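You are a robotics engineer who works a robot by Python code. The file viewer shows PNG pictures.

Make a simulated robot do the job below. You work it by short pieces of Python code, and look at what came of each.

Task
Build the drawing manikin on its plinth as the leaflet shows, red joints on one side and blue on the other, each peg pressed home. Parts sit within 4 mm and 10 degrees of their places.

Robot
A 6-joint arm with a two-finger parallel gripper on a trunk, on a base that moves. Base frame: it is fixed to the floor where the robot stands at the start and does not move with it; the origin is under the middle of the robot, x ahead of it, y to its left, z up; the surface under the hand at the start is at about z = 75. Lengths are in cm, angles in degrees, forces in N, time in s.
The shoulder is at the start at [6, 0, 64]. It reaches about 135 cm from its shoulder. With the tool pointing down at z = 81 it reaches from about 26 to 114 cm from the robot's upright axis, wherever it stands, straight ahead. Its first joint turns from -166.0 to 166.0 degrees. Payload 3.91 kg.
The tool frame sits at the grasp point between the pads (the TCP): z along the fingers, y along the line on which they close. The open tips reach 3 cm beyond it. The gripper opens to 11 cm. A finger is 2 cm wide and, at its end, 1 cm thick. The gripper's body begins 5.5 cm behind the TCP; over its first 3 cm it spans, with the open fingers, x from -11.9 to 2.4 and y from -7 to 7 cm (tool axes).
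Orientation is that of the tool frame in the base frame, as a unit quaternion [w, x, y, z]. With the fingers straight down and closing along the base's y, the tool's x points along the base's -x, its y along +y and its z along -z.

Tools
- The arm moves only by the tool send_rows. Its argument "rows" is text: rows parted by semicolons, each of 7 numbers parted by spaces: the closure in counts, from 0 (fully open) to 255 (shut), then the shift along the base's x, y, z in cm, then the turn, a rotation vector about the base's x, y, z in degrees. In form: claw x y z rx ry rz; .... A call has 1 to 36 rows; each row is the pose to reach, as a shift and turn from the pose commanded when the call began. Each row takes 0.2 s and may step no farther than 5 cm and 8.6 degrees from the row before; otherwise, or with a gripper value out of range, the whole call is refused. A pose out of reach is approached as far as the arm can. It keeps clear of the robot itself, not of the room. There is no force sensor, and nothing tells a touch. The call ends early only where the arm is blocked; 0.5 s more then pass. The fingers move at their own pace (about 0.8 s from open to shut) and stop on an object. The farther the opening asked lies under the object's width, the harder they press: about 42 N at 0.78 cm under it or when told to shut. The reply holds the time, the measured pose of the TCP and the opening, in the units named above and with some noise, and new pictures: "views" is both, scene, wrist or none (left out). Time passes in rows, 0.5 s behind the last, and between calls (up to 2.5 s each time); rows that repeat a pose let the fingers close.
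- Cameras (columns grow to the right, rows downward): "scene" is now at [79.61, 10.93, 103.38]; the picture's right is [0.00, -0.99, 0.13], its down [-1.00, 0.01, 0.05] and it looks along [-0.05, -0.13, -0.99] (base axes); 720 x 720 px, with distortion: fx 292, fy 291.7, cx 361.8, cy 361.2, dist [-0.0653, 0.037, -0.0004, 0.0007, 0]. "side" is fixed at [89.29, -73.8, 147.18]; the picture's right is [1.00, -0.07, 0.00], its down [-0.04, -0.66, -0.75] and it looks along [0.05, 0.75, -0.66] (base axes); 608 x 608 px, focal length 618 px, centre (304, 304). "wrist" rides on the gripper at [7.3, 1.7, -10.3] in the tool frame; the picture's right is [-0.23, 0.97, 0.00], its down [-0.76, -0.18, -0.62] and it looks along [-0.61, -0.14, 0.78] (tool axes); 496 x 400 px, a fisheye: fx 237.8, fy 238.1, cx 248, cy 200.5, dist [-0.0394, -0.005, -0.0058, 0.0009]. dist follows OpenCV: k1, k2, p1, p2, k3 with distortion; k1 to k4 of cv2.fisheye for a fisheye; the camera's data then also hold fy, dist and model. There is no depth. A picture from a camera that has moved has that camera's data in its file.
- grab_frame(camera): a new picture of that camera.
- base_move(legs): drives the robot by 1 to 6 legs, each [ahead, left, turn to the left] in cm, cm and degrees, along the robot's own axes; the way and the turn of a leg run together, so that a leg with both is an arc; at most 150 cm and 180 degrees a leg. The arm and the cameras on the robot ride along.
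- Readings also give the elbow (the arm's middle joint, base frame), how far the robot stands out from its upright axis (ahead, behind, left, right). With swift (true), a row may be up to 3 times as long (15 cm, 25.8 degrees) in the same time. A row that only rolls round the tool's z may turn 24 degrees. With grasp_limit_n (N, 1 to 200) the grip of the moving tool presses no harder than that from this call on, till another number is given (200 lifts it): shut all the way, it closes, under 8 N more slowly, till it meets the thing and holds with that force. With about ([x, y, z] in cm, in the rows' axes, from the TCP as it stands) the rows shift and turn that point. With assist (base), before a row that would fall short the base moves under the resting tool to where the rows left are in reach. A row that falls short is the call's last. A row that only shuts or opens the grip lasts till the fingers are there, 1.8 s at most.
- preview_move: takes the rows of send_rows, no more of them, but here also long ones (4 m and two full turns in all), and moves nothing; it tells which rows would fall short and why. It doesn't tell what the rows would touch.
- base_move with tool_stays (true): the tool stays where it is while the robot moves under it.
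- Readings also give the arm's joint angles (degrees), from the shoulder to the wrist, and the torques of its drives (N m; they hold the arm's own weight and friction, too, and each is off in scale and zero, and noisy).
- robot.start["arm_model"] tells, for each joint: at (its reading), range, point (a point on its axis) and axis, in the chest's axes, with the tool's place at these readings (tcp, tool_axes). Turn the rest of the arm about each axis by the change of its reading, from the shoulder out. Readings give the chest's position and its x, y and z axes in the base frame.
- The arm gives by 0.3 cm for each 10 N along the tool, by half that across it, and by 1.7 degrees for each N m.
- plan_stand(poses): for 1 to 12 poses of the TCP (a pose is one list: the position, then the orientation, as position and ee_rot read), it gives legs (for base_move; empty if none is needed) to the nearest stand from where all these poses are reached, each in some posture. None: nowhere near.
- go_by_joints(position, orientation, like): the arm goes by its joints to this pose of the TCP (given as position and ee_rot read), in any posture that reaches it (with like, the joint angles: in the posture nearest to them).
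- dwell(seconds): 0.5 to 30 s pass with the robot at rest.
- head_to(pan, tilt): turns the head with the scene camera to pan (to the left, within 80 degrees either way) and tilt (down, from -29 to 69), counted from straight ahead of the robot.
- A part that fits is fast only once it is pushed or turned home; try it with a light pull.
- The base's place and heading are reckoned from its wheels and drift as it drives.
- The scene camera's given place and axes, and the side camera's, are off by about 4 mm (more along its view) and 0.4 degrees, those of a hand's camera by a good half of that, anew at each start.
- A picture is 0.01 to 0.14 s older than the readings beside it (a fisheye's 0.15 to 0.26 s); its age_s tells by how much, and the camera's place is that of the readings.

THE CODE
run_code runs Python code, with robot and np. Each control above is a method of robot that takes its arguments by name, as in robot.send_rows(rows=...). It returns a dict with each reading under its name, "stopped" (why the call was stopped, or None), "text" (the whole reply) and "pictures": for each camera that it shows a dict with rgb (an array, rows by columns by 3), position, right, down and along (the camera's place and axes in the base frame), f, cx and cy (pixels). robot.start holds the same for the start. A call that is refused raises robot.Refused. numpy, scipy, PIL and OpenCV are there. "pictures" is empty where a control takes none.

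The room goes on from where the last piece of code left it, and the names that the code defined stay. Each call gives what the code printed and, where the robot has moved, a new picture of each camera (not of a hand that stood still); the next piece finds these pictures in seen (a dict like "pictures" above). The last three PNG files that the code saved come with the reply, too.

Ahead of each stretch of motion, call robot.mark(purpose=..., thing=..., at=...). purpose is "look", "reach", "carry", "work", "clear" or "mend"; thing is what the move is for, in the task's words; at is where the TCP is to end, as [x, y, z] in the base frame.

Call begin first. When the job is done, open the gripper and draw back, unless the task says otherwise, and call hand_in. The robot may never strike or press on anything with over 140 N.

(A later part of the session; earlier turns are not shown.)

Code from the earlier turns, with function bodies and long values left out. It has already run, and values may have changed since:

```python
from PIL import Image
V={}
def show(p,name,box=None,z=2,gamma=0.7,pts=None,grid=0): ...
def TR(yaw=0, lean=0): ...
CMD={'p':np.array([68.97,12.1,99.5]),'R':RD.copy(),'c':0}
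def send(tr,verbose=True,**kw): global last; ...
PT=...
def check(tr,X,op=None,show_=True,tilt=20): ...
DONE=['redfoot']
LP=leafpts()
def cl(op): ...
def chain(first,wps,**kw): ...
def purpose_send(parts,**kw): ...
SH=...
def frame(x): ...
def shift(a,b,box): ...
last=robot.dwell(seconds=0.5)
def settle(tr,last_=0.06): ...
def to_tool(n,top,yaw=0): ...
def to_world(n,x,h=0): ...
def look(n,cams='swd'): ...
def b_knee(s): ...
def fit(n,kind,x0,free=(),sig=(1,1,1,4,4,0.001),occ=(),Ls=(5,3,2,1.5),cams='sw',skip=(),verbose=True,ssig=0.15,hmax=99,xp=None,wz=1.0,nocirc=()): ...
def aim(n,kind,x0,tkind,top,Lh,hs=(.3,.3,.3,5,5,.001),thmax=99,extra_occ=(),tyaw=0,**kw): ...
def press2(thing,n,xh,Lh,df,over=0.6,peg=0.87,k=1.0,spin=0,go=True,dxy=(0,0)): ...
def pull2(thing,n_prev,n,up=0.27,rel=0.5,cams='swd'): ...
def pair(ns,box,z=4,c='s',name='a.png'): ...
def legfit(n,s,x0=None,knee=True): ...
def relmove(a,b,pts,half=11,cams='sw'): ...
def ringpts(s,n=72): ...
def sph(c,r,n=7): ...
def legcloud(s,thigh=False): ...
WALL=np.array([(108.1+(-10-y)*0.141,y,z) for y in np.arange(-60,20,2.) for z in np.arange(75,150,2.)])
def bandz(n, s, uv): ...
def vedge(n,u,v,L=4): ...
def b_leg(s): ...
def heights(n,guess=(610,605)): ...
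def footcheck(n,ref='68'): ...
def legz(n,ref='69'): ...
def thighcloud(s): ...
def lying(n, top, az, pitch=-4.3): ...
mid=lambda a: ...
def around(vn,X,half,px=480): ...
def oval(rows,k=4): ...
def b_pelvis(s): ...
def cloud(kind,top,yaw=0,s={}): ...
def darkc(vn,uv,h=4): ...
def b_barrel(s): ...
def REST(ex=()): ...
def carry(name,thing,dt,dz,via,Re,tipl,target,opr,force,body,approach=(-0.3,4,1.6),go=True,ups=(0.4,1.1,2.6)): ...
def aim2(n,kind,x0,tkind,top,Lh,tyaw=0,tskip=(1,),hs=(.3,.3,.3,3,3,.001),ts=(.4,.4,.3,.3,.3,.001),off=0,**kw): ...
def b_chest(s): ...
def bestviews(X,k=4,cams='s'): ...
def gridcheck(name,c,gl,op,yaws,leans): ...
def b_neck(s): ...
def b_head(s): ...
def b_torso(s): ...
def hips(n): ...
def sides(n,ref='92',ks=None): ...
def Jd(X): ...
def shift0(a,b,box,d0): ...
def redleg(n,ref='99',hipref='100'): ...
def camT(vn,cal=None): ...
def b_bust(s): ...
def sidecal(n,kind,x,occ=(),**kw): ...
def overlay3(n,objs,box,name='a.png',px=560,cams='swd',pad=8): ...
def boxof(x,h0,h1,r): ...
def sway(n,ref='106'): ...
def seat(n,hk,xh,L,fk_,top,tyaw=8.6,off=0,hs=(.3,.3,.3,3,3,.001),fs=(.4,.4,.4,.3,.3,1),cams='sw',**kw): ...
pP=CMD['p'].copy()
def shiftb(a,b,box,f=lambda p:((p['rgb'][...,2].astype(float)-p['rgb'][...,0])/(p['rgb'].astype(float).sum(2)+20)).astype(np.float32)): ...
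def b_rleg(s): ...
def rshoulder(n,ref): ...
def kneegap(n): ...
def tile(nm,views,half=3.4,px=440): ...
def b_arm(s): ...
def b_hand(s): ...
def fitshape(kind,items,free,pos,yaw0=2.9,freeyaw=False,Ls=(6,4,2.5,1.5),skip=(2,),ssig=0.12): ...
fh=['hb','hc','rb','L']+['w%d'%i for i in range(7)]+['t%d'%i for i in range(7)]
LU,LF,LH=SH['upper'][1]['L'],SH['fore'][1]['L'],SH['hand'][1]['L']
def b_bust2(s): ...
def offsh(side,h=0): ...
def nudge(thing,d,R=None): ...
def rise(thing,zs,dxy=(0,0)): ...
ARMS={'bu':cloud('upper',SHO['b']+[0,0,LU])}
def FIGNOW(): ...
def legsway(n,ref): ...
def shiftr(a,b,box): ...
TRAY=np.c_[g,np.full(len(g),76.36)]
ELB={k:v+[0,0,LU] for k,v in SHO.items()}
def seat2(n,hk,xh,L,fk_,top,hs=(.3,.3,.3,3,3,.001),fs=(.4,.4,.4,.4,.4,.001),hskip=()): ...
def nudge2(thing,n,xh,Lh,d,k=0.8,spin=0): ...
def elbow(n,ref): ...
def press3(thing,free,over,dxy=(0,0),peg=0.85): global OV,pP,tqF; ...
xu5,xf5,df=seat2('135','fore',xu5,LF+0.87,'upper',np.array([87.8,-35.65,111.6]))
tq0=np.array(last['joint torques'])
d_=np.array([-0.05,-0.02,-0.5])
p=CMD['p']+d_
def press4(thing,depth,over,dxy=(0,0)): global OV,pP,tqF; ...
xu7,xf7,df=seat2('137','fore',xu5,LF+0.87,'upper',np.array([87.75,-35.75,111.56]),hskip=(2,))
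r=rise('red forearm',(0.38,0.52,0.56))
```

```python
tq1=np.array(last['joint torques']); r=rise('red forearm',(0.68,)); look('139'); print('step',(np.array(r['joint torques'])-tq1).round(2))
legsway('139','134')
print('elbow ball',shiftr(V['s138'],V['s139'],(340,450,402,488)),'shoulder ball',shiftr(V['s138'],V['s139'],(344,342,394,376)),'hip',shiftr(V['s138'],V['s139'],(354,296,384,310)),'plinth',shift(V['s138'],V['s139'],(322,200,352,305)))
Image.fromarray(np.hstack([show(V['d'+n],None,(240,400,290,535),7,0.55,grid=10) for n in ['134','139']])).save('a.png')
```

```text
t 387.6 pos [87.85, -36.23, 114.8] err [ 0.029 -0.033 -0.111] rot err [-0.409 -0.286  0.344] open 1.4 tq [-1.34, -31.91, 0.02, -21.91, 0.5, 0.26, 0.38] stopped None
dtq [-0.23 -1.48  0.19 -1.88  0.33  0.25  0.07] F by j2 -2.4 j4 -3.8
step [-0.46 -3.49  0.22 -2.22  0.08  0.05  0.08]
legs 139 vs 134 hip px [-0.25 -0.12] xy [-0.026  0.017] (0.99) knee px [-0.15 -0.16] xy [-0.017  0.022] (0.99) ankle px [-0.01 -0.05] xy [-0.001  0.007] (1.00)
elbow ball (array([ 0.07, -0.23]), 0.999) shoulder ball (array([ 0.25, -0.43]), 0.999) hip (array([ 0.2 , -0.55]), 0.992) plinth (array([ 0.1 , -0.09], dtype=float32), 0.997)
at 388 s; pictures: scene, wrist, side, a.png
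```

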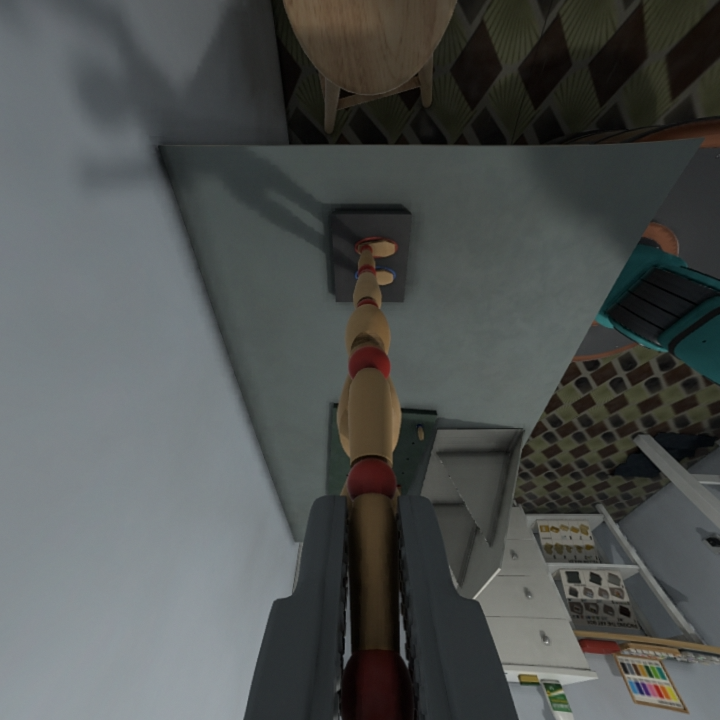

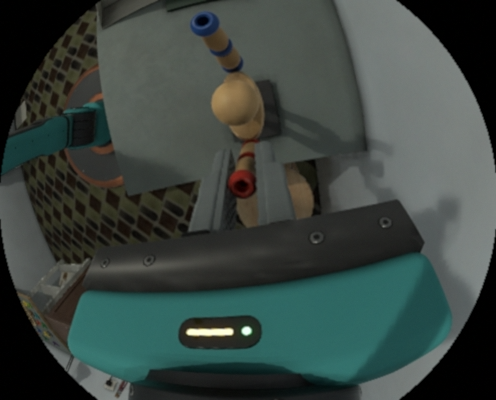

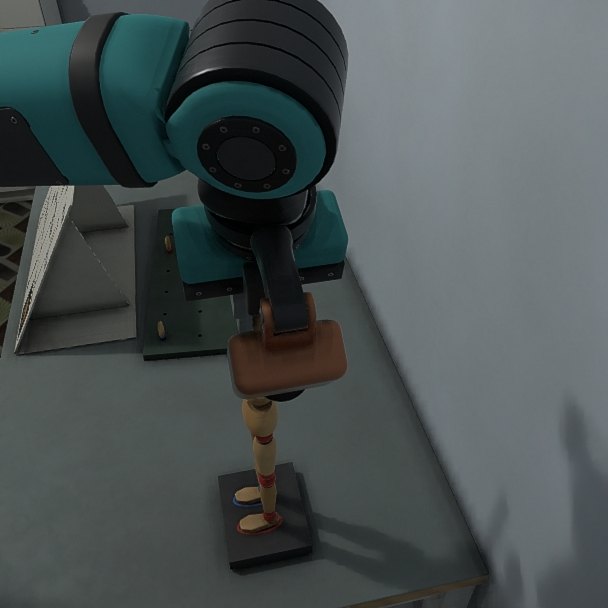

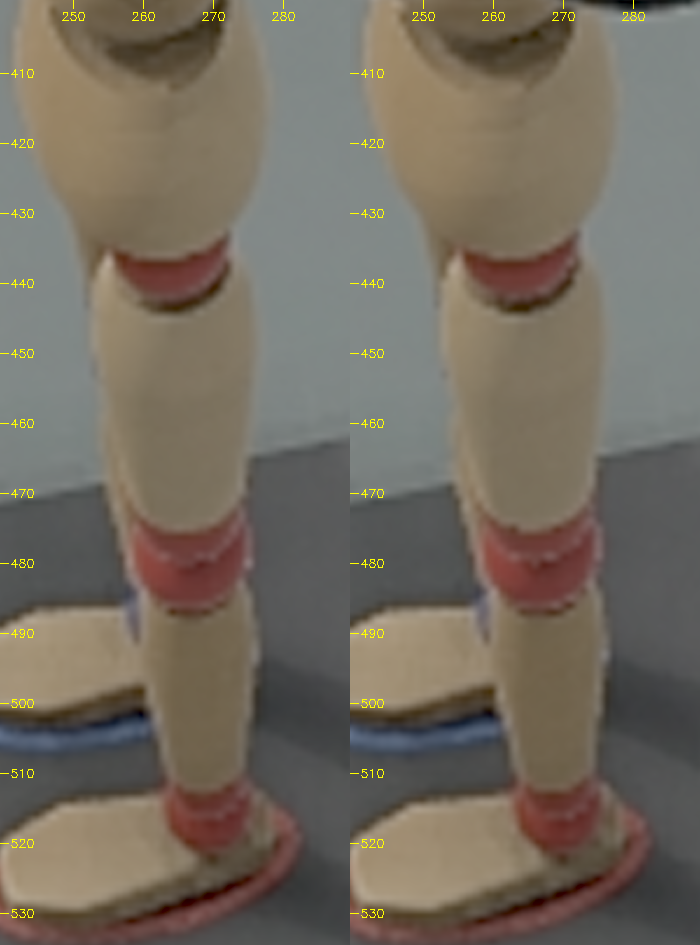

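```python
DONE.append('redfore'); ELB['r']=np.array([87.76,-35.7,111.58]); ARMS['rf']=cloud('fore',ELB['r']+[0,0,LF])
R0=CMD['R']; p=pP+[0,0,0.55]; c=cl(2.8); c2=cl(2.4)
rel=[(p,R0,c),(p,R0,c),(p+[0,-0.1,1.0],R0,c),(p+[0,-0.2,3.2],TR(-81.4,-16),c)]
Ru=TR(-87.1,-10); Xg=np.array(PT['bluehand'][:3])-[0,0,1.5]; pg=Xg-Ru@np.array([0,0,1.95])
tr=settle(chain(rel,[(p+[-0.4,-0.1,5.4],TR(-81.4,-12),c),((83,-34,120.5),TR(-82,-10),c),((78.5,-24,116),TR(-83,-10),c2),((73.5,-9,99),TR(-86,-10),c2),(pg+[0.2,-0.8,6.0],Ru,c2),(pg+[0,0,2.4],Ru,c2,3),(pg,Ru,c2,1.8)],v=4.4))
UR=cloud('hand',np.array(PT['bluehand'][:3]),2.9)
ws=[check(tr[1:],X) for X in(FIGNOW(),WALL,LP,REST(['bluehand']),UR,TRAY)]; print(len(tr))
if min(min(w.values()) for w in ws)>=0.45 and min(ws[2].values())>1.5:
    r=purpose_send([(('clear','red forearm'),tr[:5]),(('reach','blue hand'),tr[5:])]); look('140')
    xu,su,E=fit('140','hand',to_tool('140',np.array(PT['bluehand'][:3]),2.9),sig=(.5,.5,.3,.3,.3,3),skip=(2,),Ls=(9,5,2,1.5))
    print(to_world('140',xu)[0], 'contact in tool',frame(xu)[0]+frame(xu)[1][:,2]*1.5); overlay3('140',[('hand',xu)],boxof(xu,0,4.2,1.0),cams='sw'); sway('140','130')
```

```text
rows 21 {'fore': 14.6, 'wrist': 11.1, 'body': 4.3, 'neck': 7.2, 'wcam': 8.6, 'scam': 4.4, 'brk': 7.7, 'fing': 0.6} q end [-28.  -2.   0. 122.  11.  57. 109.] j6 max 108.0 j7 71.0 110.0
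rows 21 {'fore': 25.1, 'wrist': 18.5, 'body': 16.6, 'neck': 20.0, 'wcam': 20.3, 'scam': 20.3, 'brk': 22.0, 'fing': 21.0} q end [-28.  -2.   0. 122.  11.  57. 109.] j6 max 108.0 j7 71.0 110.0
rows 21 {'fore': 4.9, 'wrist': 4.0, 'body': 4.1, 'neck': 6.4, 'wcam': 8.6, 'scam': 13.9, 'brk': 8.9, 'fing': 9.1} q end [-28.  -2.   0. 122.  11.  57. 109.] j6 max 108.0 j7 71.0 110.0
rows 21 {'fore': 33.7, 'wrist': 28.1, 'body': 22.9, 'neck': 24.7, 'wcam': 19.3, 'scam': 30.1, 'brk': 27.7, 'fing': 21.9} q end [-28.  -2.   0. 122.  11.  57. 109.] j6 max 108.0 j7 71.0 110.0
rows 21 {'fore': 20.7, 'wrist': 16.6, 'body': 5.9, 'neck': 8.8, 'wcam': 10.2, 'scam': 7.4, 'brk': 11.4, 'fing': 0.7} q end [-28.  -2.   0. 122.  11.  57. 109.] j6 max 108.0 j7 71.0 110.0
rows 21 {'fore': 23.3, 'wrist': 19.6, 'body': 9.0, 'neck': 12.3, 'wcam': 13.8, 'scam': 7.7, 'brk': 14.4, 'fing': 0.9} q end [-28.  -2.   0. 122.  11.  57. 109.] j6 max 108.0 j7 71.0 110.0
22
t 389.0 pos [87.31, -36.21, 120.49] err [-0.102  0.085  0.305] rot err [-0.001 -0.206  0.355] open 2.79 tq [-0.53, -29.72, -0.15, -19.27, 0.2, -0.04, 0.32] stopped None
t 393.3 pos [70.8, 0.39, 80.4] err [ 0.021  0.037 -0.   ] rot err [-0.014 -0.041  0.351] open 2.36 tq [-0.7, -19.03, -0.22, -19.12, 0.12, -0.15, 0.31] stopped None
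hand 140 [  0.047  -0.09    0.393  -0.151  -7.745 -86.908] sd [0.02 0.   0.01 0.13 0.37] {} sp0:101/0.30 sp1:51/0.56 wp0:51/0.36 wp1:30/0.53
[70.751  0.449 79.999] contact in tool [-0.155 -0.086  1.88 ]
sway 140 vs 130 rsh px [-0.23  0.05] xy [-0.021 -0.004] (1.00) hip px [-0.11  0.01] xy [-0.011  0.   ] (1.00) knee px [-0.06 -0.01] xy [-0.007  0.002] (1.00)
at 393 s; pictures: scene, wrist, side, a.png
```

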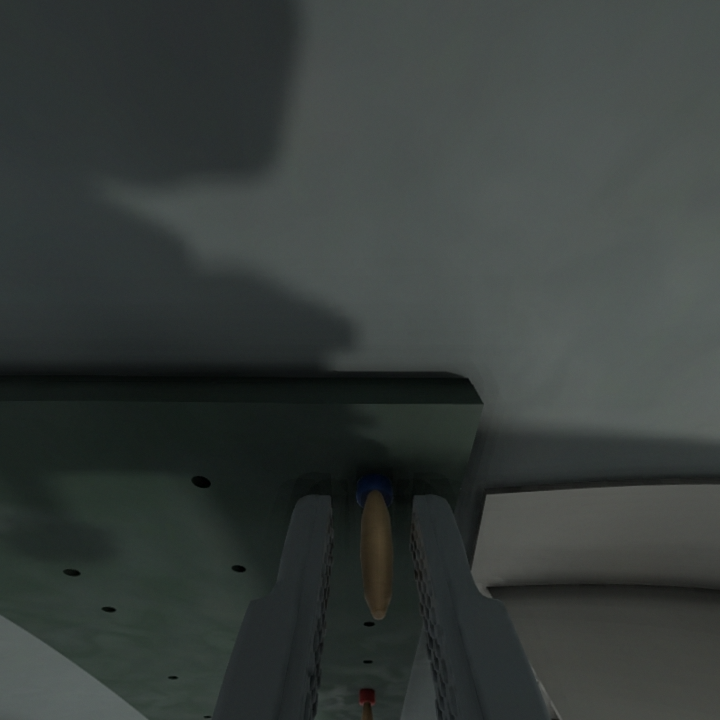

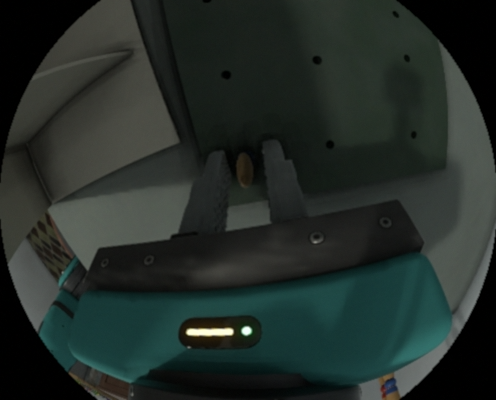

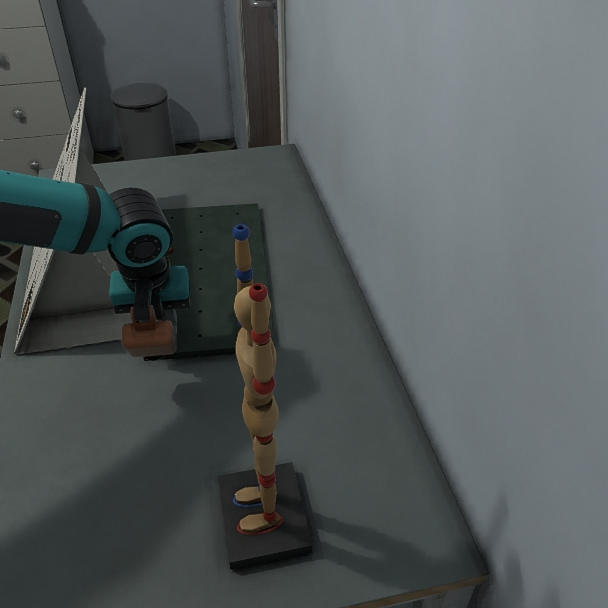

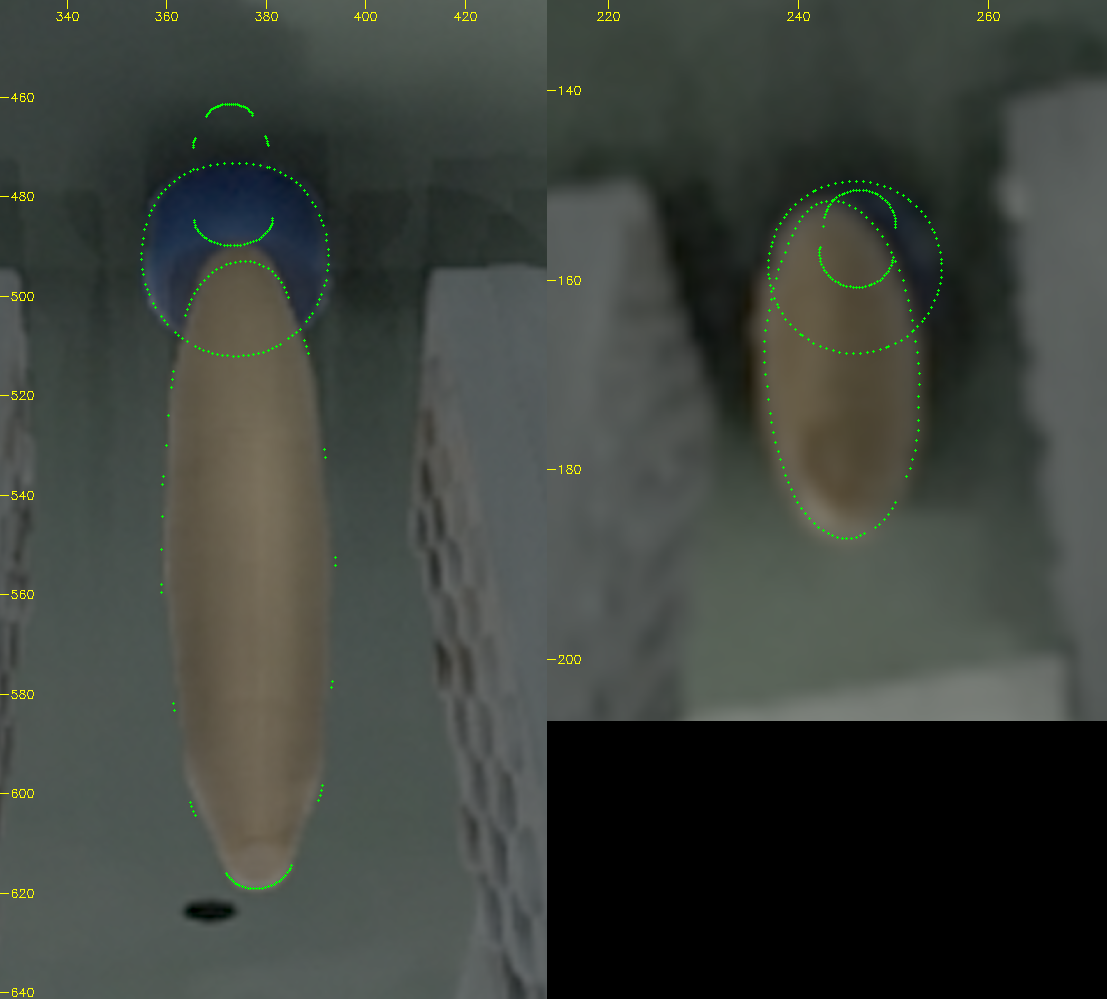

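```python
SHhand0=dict(SH['hand'][1])
PH,im3=fitshape('hand',[('140','bluehand','sw'),('57','bluehand','sw'),('119','redhand','sw'),('12','redhand','sw'),('91','redhand','sw'),('105','redhand','s'),('114','bluehand','sw'),('20','bluehand','s')],fh,dict(bluehand=np.array([70.75,0.55]),redhand=np.array([69.64,24.6])),freeyaw=True,Ls=(6,4,2.5,1.5),ssig=0.15)
Image.fromarray(np.vstack([np.hstack(im3[:4]),np.hstack(im3[4:])])).save('b.png')
LH=SH['hand'][1]['L']
xu,su,E=fit('140','hand',to_tool('140',np.r_[PH['bluehand'][:2],76.36+LH],2.9),sig=(.5,.5,.3,.3,.3,3),skip=(2,),Ls=(5,2,1.5))
print(to_world('140',xu)[0], 'contact in tool',frame(xu)[0]+frame(xu)[1][:,2]*1.5); overlay3('140',[('hand',xu)],boxof(xu,0,4.2,1.0),cams='sw')
```

```text
hand {'hb': 2.763, 'L': 3.626, 'hc': 3.315, 'rb': 0.625, 'pl': 0.87, 'w0': 0.294, 'w1': 0.576, 'w2': 0.767, 'w3': 0.903, 'w4': 0.899, 'w5': 0.862, 'w6': 0.651, 't0': 0.151, 't1': 0.306, 't2': 0.384, 't3': 0.454, 't4': 0.453, 't5': 0.429, 't6': 0.341}
{'bluehand': array([70.76,  0.64,  2.53]), 'redhand': array([69.63, 24.63,  3.11])}
[('140', 'bluehand', 221, 0.35), ('57', 'bluehand', 190, 0.25), ('119', 'redhand', 287, 0.19), ('12', 'redhand', 261, 0.34), ('91', 'redhand', 258, 0.22), ('105', 'redhand', 119, 0.25), ('114', 'bluehand', 148, 0.17), ('20', 'bluehand', 133, 0.17)]
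hand 140 [  0.076  -0.087   0.401   0.111  -8.227 -91.388] sd [0.02 0.   0.01 0.12 0.39] {} sp0:101/0.21 sp1:53/0.45 wp0:46/0.41 wp1:30/0.54
[70.752  0.479 79.996] contact in tool [-0.139 -0.09   1.886]
at 393 s; pictures: b.png, a.png
```

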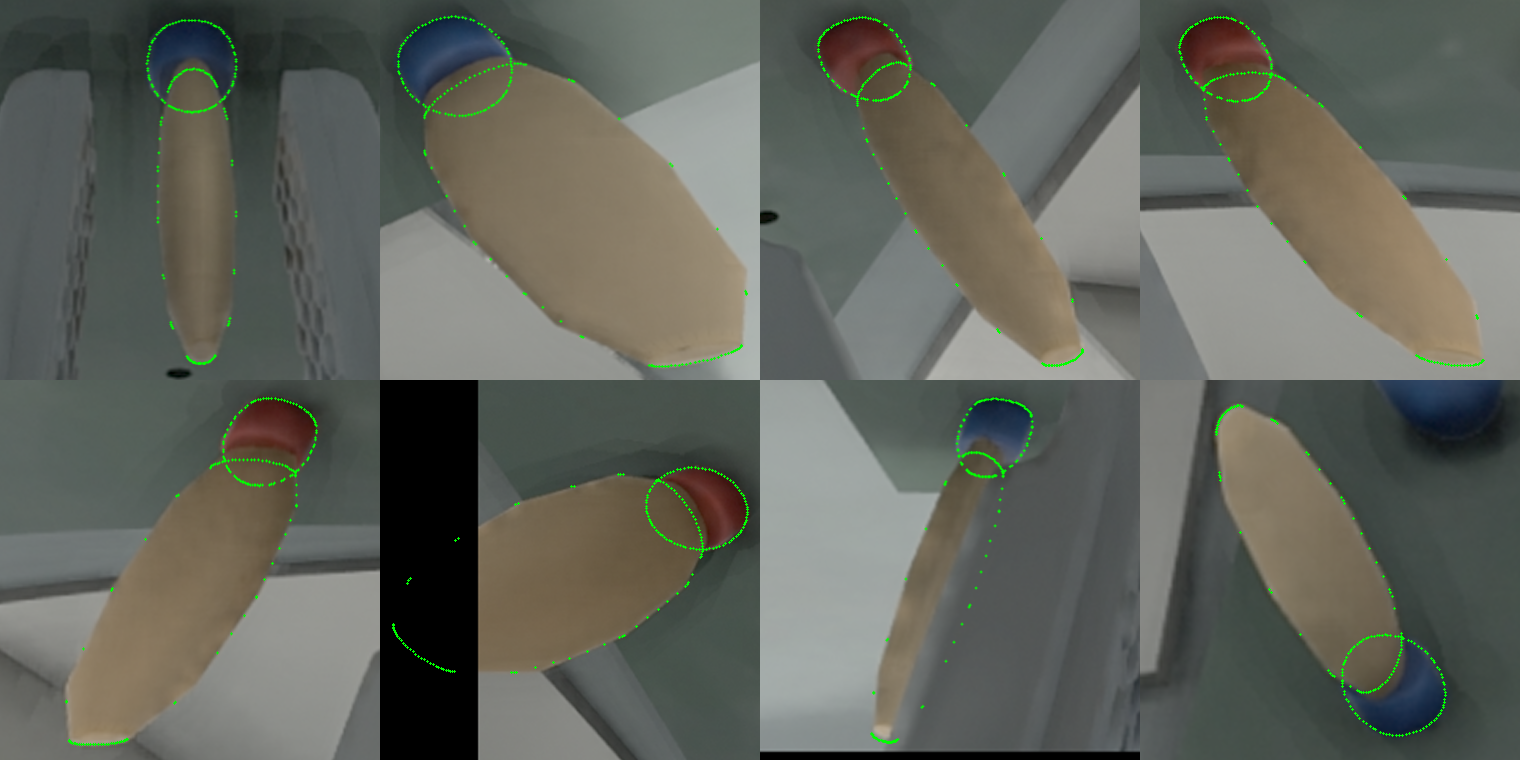

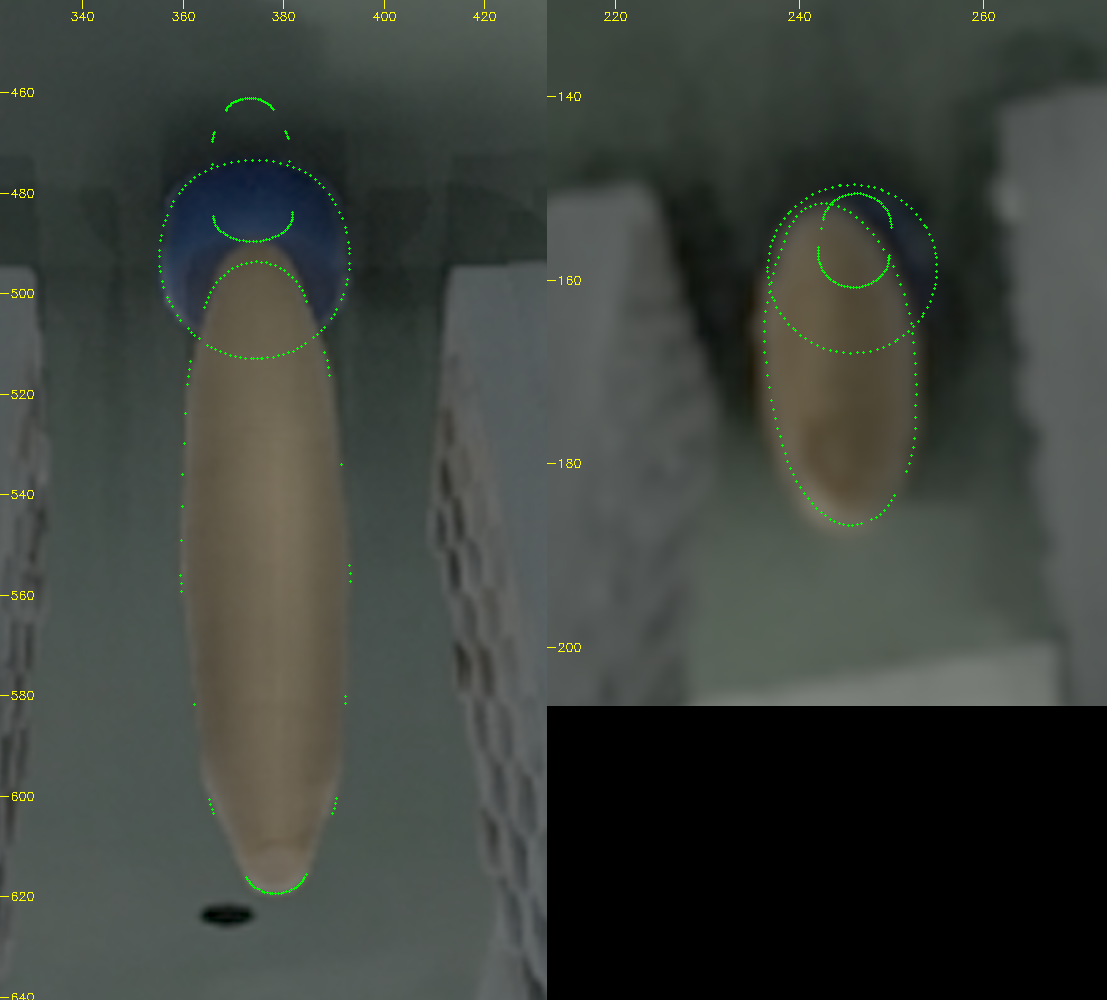

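```python
tt,RR=frame(xu); dt=np.array([-0.08,-0.10,0.0]); tipl=tt+RR[:,2]*(LH+0.87)-dt; tipl[1]=0
Re=TR(-81.4,-9); WRI={k:v+[0,0,LF] for k,v in ELB.items()}; tgt=WRI['b']+[0.0,0.2,0.75]
tr=carry('bluehand','blue hand',dt,0,[(np.array([0.1,-0.2,3.4]),None),(np.array([74,-4,96.]),None),(np.array([79.5,-11,114.]),TR(-84,-9.5)),(np.array([83.5,-19.5,122.3]),Re)],Re,tipl,tgt,(0.6,1.05),26,FIGNOW(),approach=(-0.6,2.6,0.9))
look('141')
x0_=xu.copy(); x0_[:3]-=dt; x0_[1]=0.01; x0_[5]=-89.8
xu5,xf5,df=seat2('141','hand',x0_,LH+0.87,'fore',WRI['b'],hs=(.3,.3,.3,3,3,1))
```

```text
rows 26 {'fore': 18.7, 'wrist': 14.1, 'body': 11.0, 'neck': 13.9, 'wcam': 15.4, 'scam': 4.9, 'brk': 8.8, 'fing': 2.5} q end [  3.   6.   0.  69.   9. 107.  81.] j6 max 108.0 j7 81.0 110.0
rows 26 {'fore': 25.6, 'wrist': 19.3, 'body': 16.9, 'neck': 20.3, 'wcam': 20.6, 'scam': 20.6, 'brk': 22.3, 'fing': 22.2} q end [  3.   6.   0.  69.   9. 107.  81.] j6 max 108.0 j7 81.0 110.0
rows 26 {'fore': 4.9, 'wrist': 4.0, 'body': 3.4, 'neck': 6.2, 'wcam': 8.6, 'scam': 13.3, 'brk': 8.7, 'fing': 9.5} q end [  3.   6.   0.  69.   9. 107.  81.] j6 max 108.0 j7 81.0 110.0
rows 26 {'fore': 33.8, 'wrist': 28.2, 'body': 22.9, 'neck': 24.7, 'wcam': 19.3, 'scam': 30.2, 'brk': 27.8, 'fing': 22.0} q end [  3.   6.   0.  69.   9. 107.  81.] j6 max 108.0 j7 81.0 110.0
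held [np.float64(0.5), np.float64(22.8)] target [ 86.352 -27.315 121.658]
t 394.9 pos [70.66, 0.2, 80.42] err [-0.023 -0.07   0.033] rot err [-0.097  0.038  0.358] open 0.78 tq [-0.9, -18.31, -0.21, -18.4, 0.0, -0.02, 0.33] stopped None
t 400.1 pos [86.39, -27.26, 121.61] err [ 0.038  0.055 -0.048] rot err [-0.371 -0.081  0.345] open 0.77 tq [-1.33, -28.46, -0.08, -19.39, 0.05, -0.13, 0.38] stopped None
hand 141 [  0.217  -0.004   0.541  -0.604 -10.239 -89.769] sd [0.02 0.   0.01 0.11 0.33] {} sp0:61/0.22 sp1:33/0.41 sp2:39/0.35 wp0:31/0.55 wp1:5/1.31
fore 141 [ -0.774   0.03    5.505  -0.017  -8.92  -89.769] sd [0.02 0.   0.02 0.12 0.27] {} sp0:71/0.18 sp1:54/0.22 sc0:21/0.25 sc1:13/0.09 wp0:9/0.53 wp1:51/0.33
diff [-0.003  0.109  0.563] hole [ 86.407 -27.236 116.131] axis [ 0.014 -0.026 -1.   ] yaw 8.6 target axis [-0.    -0.005 -1.   ]
at 400 s; pictures: scene, wrist, side, a.png
```

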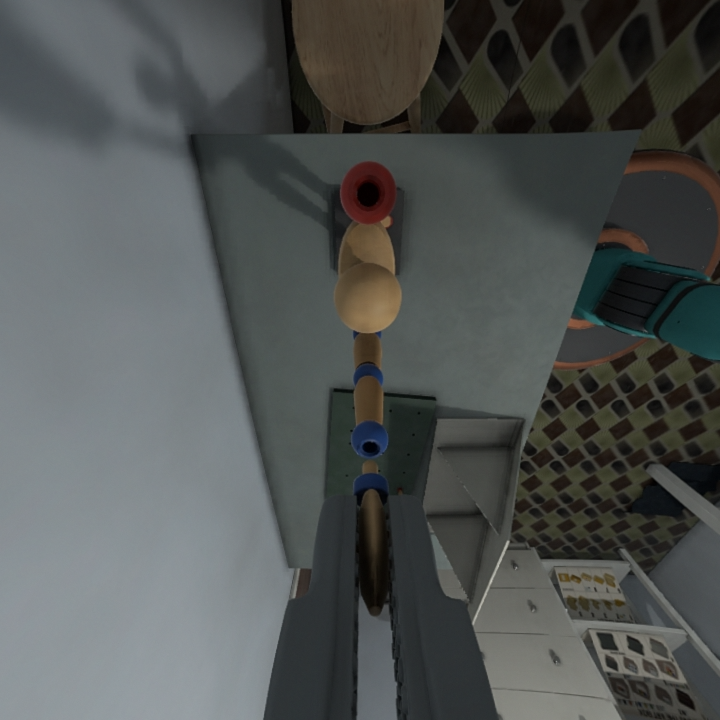

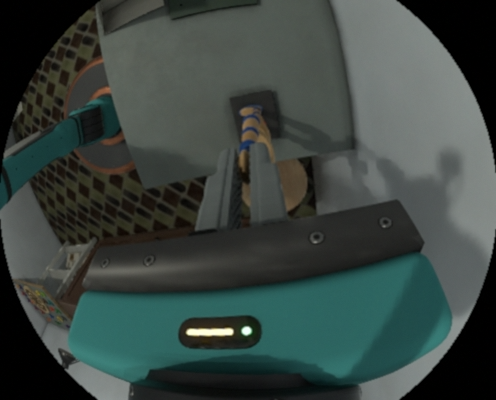

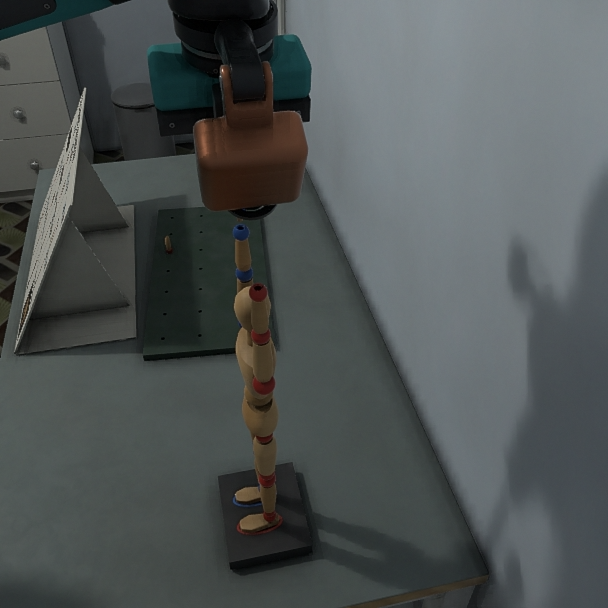

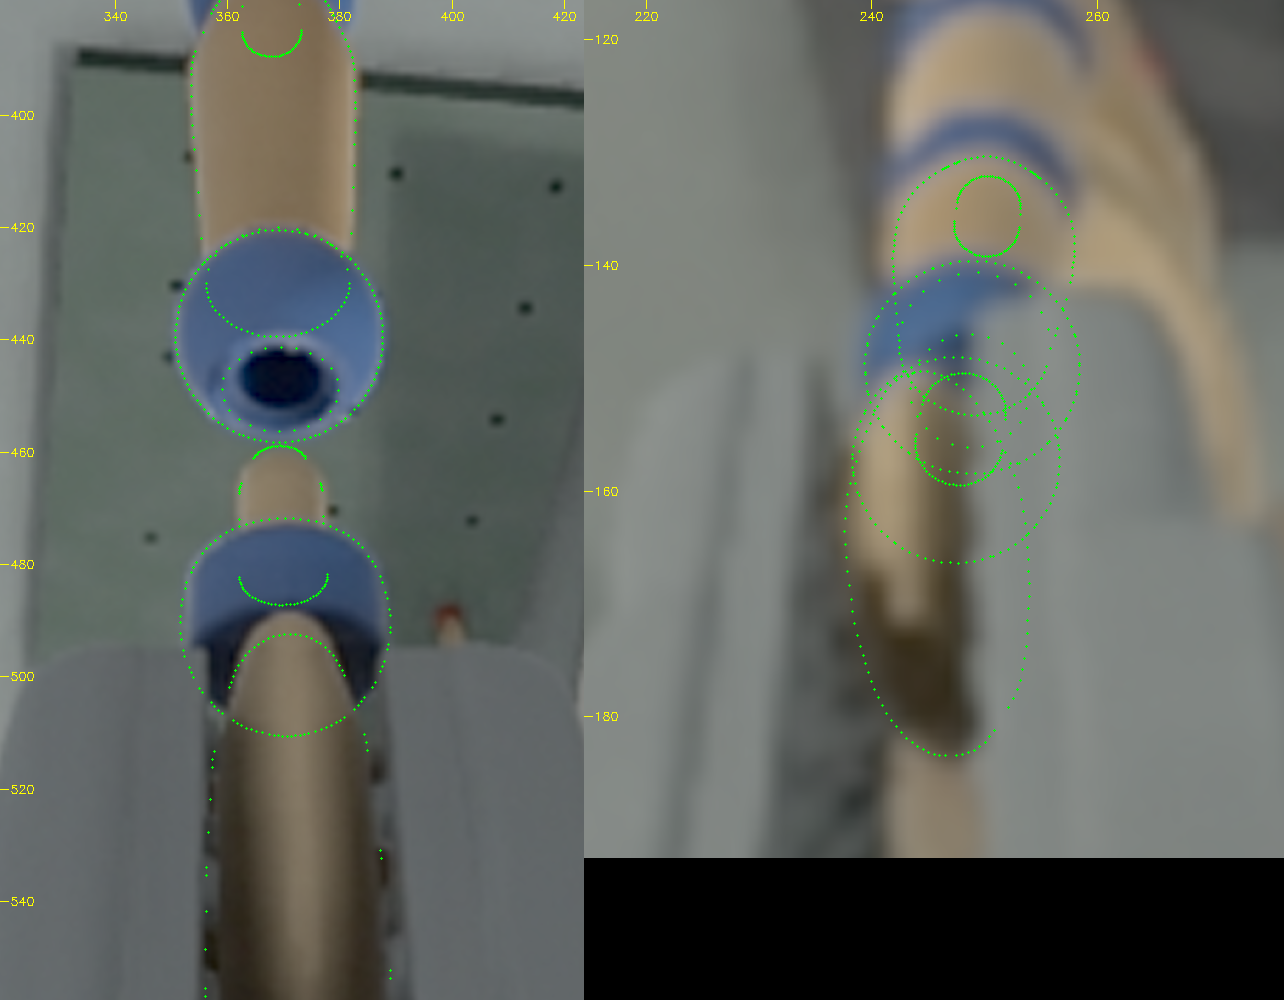

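```python
tq0=np.array(last['joint torques'])
r=nudge2('blue hand','141',xu5,LH+0.87,[0.0,-0.09,-0.47],k=0.5); look('142'); print('dtq',(np.array(r['joint torques'])-tq0).round(2))
xu5,xf5,df=seat2('142','hand',xu5,LH+0.87,'fore',np.array([86.38,-27.23,116.08]),hs=(.3,.3,.3,3,3,1)); sway('142','141')
```

```text
move [ 0.034 -0.154 -0.473] turn [0.737 0.389 0.   ]
t 400.9 pos [86.33, -27.36, 121.2] err [-0.055  0.109  0.015] rot err [ 0.014 -0.219  0.275] open 0.77 tq [-0.51, -27.52, -0.08, -19.35, -0.01, -0.12, 0.32] stopped None
dtq [ 0.82  0.94  0.    0.04 -0.06  0.01 -0.06]
hand 142 [  0.204  -0.001   0.534  -0.54   -9.859 -89.712] sd [0.02 0.   0.01 0.12 0.33] {} sp0:65/0.33 sp1:32/0.35 sp2:38/0.11 wp0:31/0.45 wp1:5/1.27
fore 142 [ -0.644   0.079   5.039  -0.109  -9.98  -89.811] sd [0.02 0.   0.02 0.12 0.26] {} sp0:61/0.21 sp1:54/0.21 sc0:20/0.16 sc1:14/0.10 wp0:8/0.40 wp1:50/0.36
diff [-0.048  0.058  0.088] hole [ 86.39  -27.211 116.137] axis [ 0.007 -0.001 -1.   ] yaw 8.5 target axis [ 0.    -0.005 -1.   ]
sway 142 vs 141 rsh px [0.01 0.01] xy [ 0.001 -0.002] (1.00) hip px [0.03 0.02] xy [ 0.003 -0.003] (1.00) knee px [-0.01 -0.03] xy [-0.001  0.003] (1.00)
at 401 s; pictures: scene, wrist, side, a.png
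```

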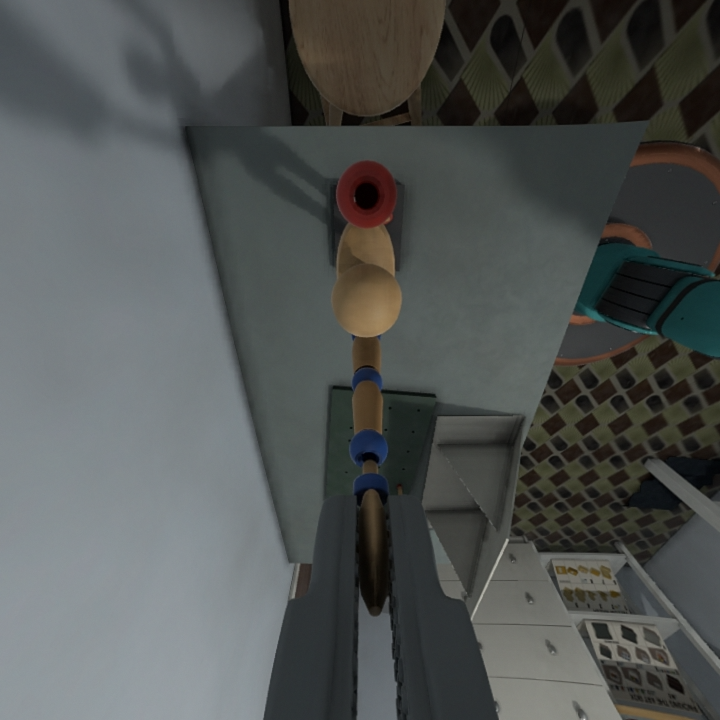

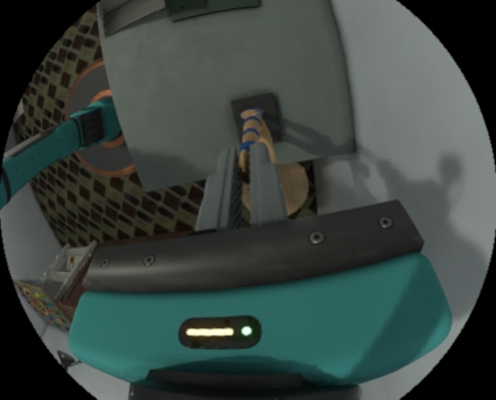

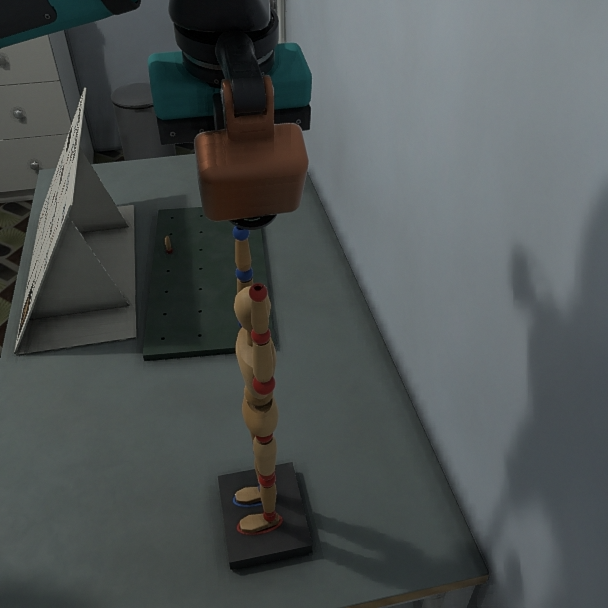

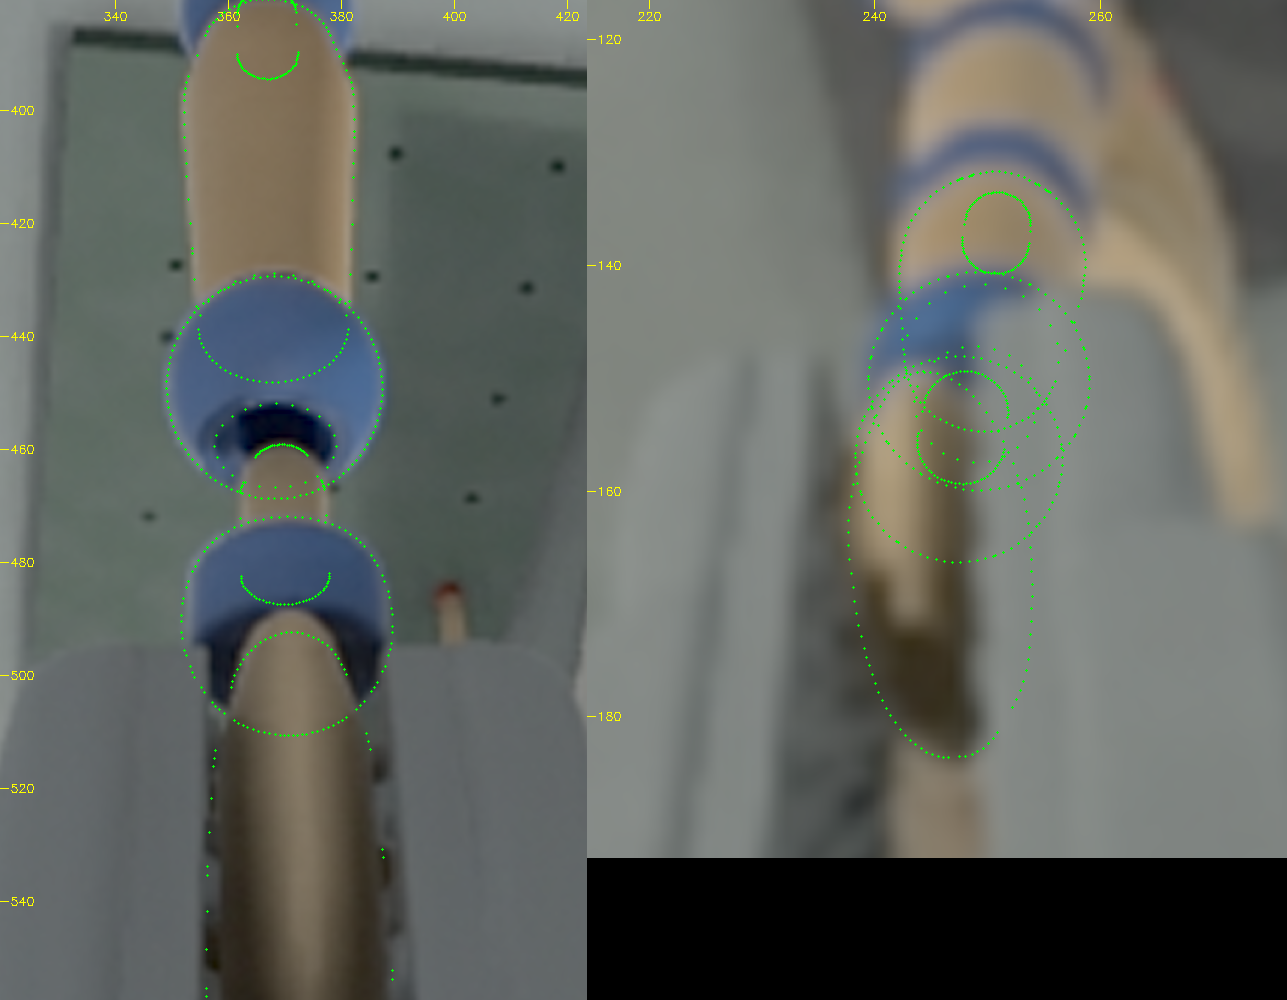

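```python
def easein(thing,d_):
    tq0=np.array(last['joint torques']); d_=np.array(d_); p=CMD['p']+d_
    robot.mark(purpose='work',thing=thing,at=[float(x) for x in p.round(1)])
    r=send([(CMD['p']+d_*[1,1,0.35],CMD['R'],255),(p,CMD['R'],255)]); dq=np.array(r['joint torques'])-tq0; F=(dq[1]/0.62+dq[3]/0.5)/2; print('F',round(F,1),dq.round(2)); return F
def wristr(n,ref):
    try: s,cc=shift0(V['d'+ref],V['d'+n],(245,280,271,305),(0,0)); print('red wrist px',s.round(2),'xy',np.linalg.solve(Jd(WRI['r'])[:,:2],s).round(3),cc)
    except Exception: print('wrist fail')
F=easein('blue hand',[0.03,-0.03,-0.55]); look('143'); wristr('143','142')
xu6,xf6,df=seat2('143','hand',xu5,LH+0.87,'fore',np.array([86.38,-27.23,116.08]),hs=(.1,.1,.1,1,1,1),hskip=(2,))
if F<2.5 and df[2]<-0.33:
    r=press4('blue hand',0.86+df[2],0.38,(0.02,-0.02)); look('144'); wristr('144','142'); legsway('144','142')
    xu7,xf7,df=seat2('144','hand',xu5,LH+0.87,'fore',np.array([86.33,-27.15,116.05]),hs=(.1,.1,.1,1,1,1),hskip=(2,))
```

```text
t 401.7 pos [86.33, -27.47, 120.67] err [-0.085  0.029  0.035] rot err [-0.06  -0.305  0.269] open 0.77 tq [-0.44, -26.78, -0.23, -19.68, 0.02, 0.09, 0.29] stopped None
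F 0.3 [ 0.07  0.74 -0.15 -0.33  0.03  0.21 -0.03]
red wrist px [-1.49 -0.19] xy [-0.116  0.032] 0.991
hand 143 [  0.186   0.005   0.529  -0.4    -9.725 -96.491] sd [0.02 0.01 0.01 0.17 0.39] {} sp0:64/0.24 sp1:33/0.33 wp0:31/0.45 wp1:4/0.79
fore 143 [ -0.56    0.048   4.514  -0.281  -9.874 -89.779] sd [0.02 0.   0.03 0.12 0.3 ] {} sp0:51/0.26 sp1:50/0.24 sc0:7/0.20 sc1:14/0.11 wp0:1/1.06 wp1:45/0.43
diff [-0.021  0.06  -0.442] hole [ 86.293 -27.277 116.126] axis [ 0.006 -0.    -1.   ] yaw 15.3 target axis [ 0.004 -0.003 -1.   ]
t 402.5 pos [86.27, -27.58, 120.06] err [-0.165 -0.061  0.223] rot err [-0.06  -0.305  0.269] open 0.77 tq [-0.01, -23.08, 0.0, -16.88, -0.24, -0.09, 0.35] stopped None
dtq [ 0.43  3.7   0.23  2.8  -0.26 -0.18  0.06] F by j2 6.0 j4 5.6
red wrist px [-1.15 -0.19] xy [-0.09  0.03] 0.993
legs 144 vs 142 hip px [-0.2   0.41] xy [-0.022 -0.052] (0.99) knee px [0.02 0.31] xy [ 0.001 -0.04 ] (0.99) ankle px [0.02 0.11] xy [ 0.002 -0.015] (0.99)
hand 144 [  0.227  -0.002   0.541  -0.722 -11.259 -89.861] sd [0.02 0.   0.01 0.15 0.51] {} sp0:64/0.28 sp1:28/0.35 wp0:29/0.47 wp1:4/0.94
fore 144 [ -0.374   0.021   4.099  -0.33  -10.192 -89.778] sd [0.02 0.01 0.03 0.14 0.35] {} sp0:40/0.35 sp1:52/0.31 sc1:14/0.11 wp0:7/0.49 wp1:48/0.38
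diff [ 0.053 -0.123 -0.885] hole [ 86.291 -27.361 116.086] axis [ 0.016 -0.026 -1.   ] yaw 8.6 target axis [ 0.006 -0.008 -1.   ]
at 403 s; pictures: scene, wrist, side, a.png
```

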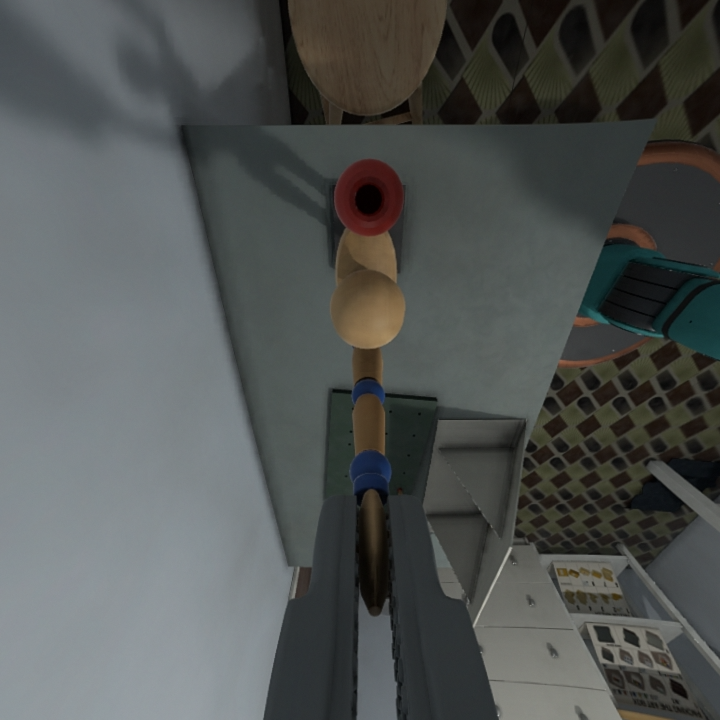

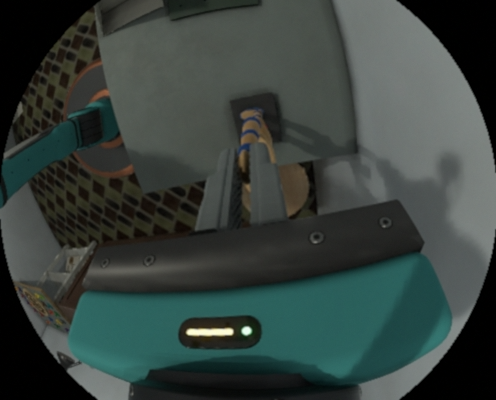

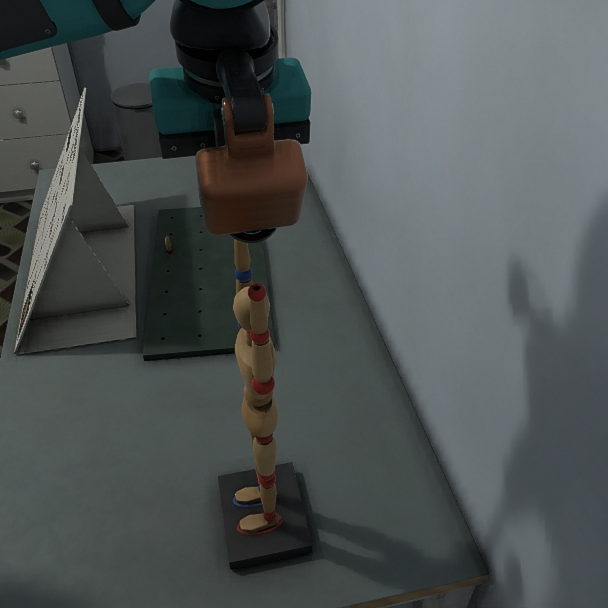

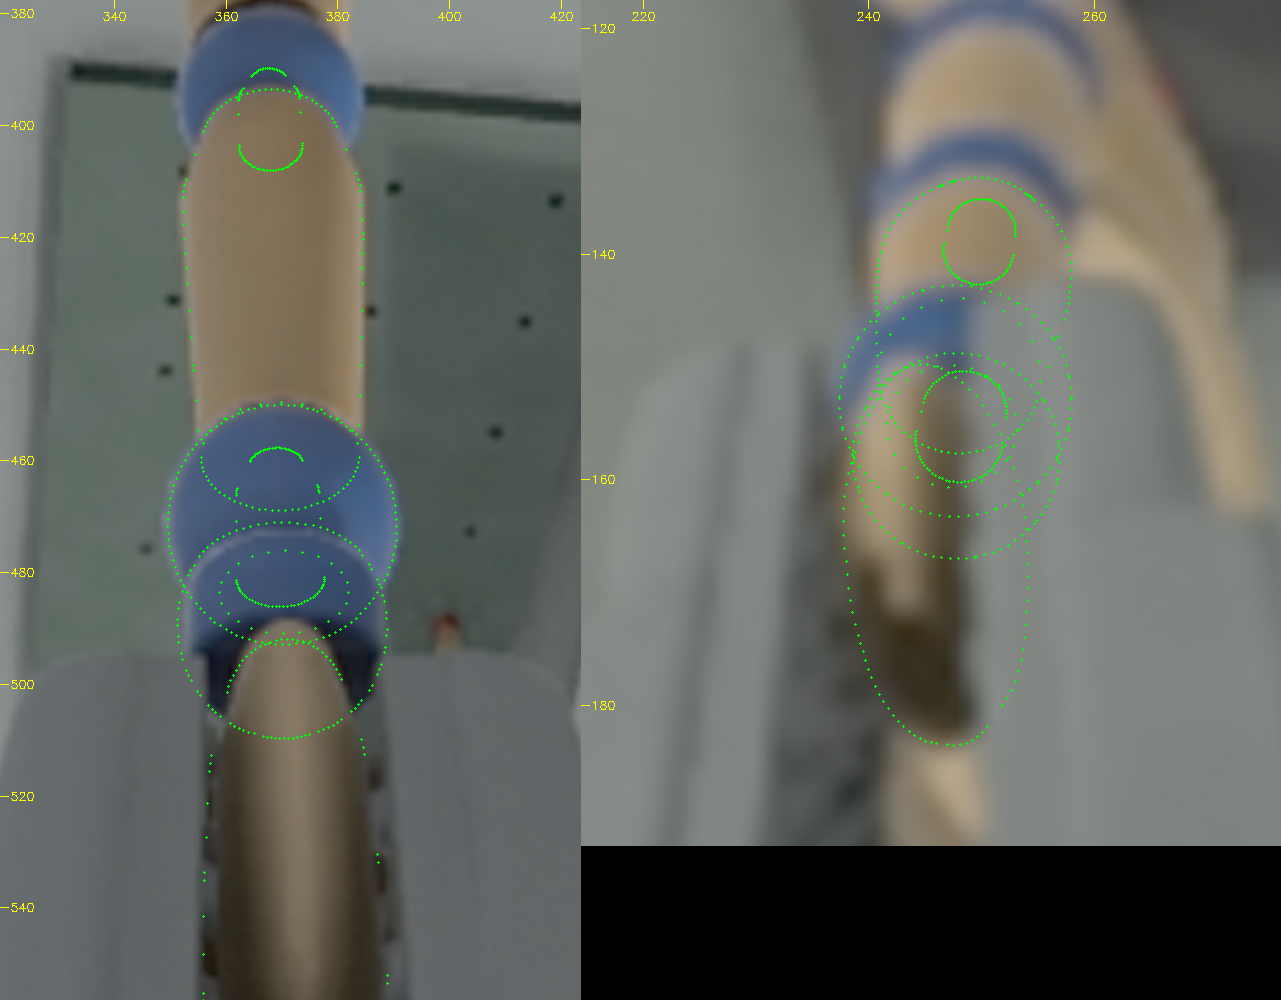

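```python
R=CMD['R']; robot.mark(purpose='work',thing='blue hand',at=[float(x) for x in (pP+[0,0,0.3]).round(1)])
r=send([(pP-[0,0,0.15],R,255)]); pP=CMD['p'].copy(); dq=np.array(r['joint torques'])-tqF; F=(dq[1]/0.62+dq[3]/0.5)/2; print('F',F,dq.round(2)); look('145'); wristr('145','142'); legsway('145','142')
OV=0.42
r=rise('blue hand',(0.33,0.47,0.5)); look('146'); wristr('146','142'); legsway('146','142')
print('wrist ball',shiftb(V['s145'],V['s146'],(344,442,396,466)),'elbow ball',shiftb(V['s145'],V['s146'],(346,374,390,402)),'hand ball',shiftb(V['s145'],V['s146'],(348,474,394,496)))
pair(['144','145','146'],(340,435,402,515),8)
```

```text
t 403.0 pos [86.25, -27.5, 120.08] err [-0.185  0.019  0.393] rot err [-0.06  -0.305  0.269] open 0.77 tq [-0.46, -20.87, 0.06, -14.23, -0.55, -0.18, 0.37] stopped None
F 10.216129032258063 [-0.02  5.91  0.29  5.45 -0.57 -0.27  0.08]
red wrist px [-1.38 -0.56] xy [-0.107  0.077] 0.987
legs 145 vs 142 hip px [-0.28  0.34] xy [-0.03  -0.042] (0.99) knee px [-0.    0.19] xy [-0.001 -0.024] (0.99) ankle px [0.04 0.11] xy [ 0.005 -0.015] (0.99)
t 403.7 pos [86.32, -27.43, 120.18] err [-0.115  0.089 -0.007] rot err [ 0.014 -0.219  0.275] open 0.77 tq [-0.36, -27.7, 0.17, -20.11, 0.09, 0.0, 0.32] stopped None
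dtq [ 0.08 -0.92  0.4  -0.43  0.07 -0.09  0.03] F by j2 -1.5 j4 -0.9
red wrist px [0.53 0.02] xy [ 0.041 -0.005] 0.993
legs 146 vs 142 hip px [ 0.12 -0.15] xy [0.012 0.019] (0.99) knee px [ 0.02 -0.13] xy [0.002 0.017] (0.99) ankle px [-0.    0.02] xy [-0.    -0.002] (1.00)
wrist ball (array([0.  , 0.03]), 1.0) elbow ball (array([0.15, 0.14]), 0.999) hand ball (array([0.01, 0.04]), 0.999)
at 404 s; pictures: scene, wrist, side, a.png
```

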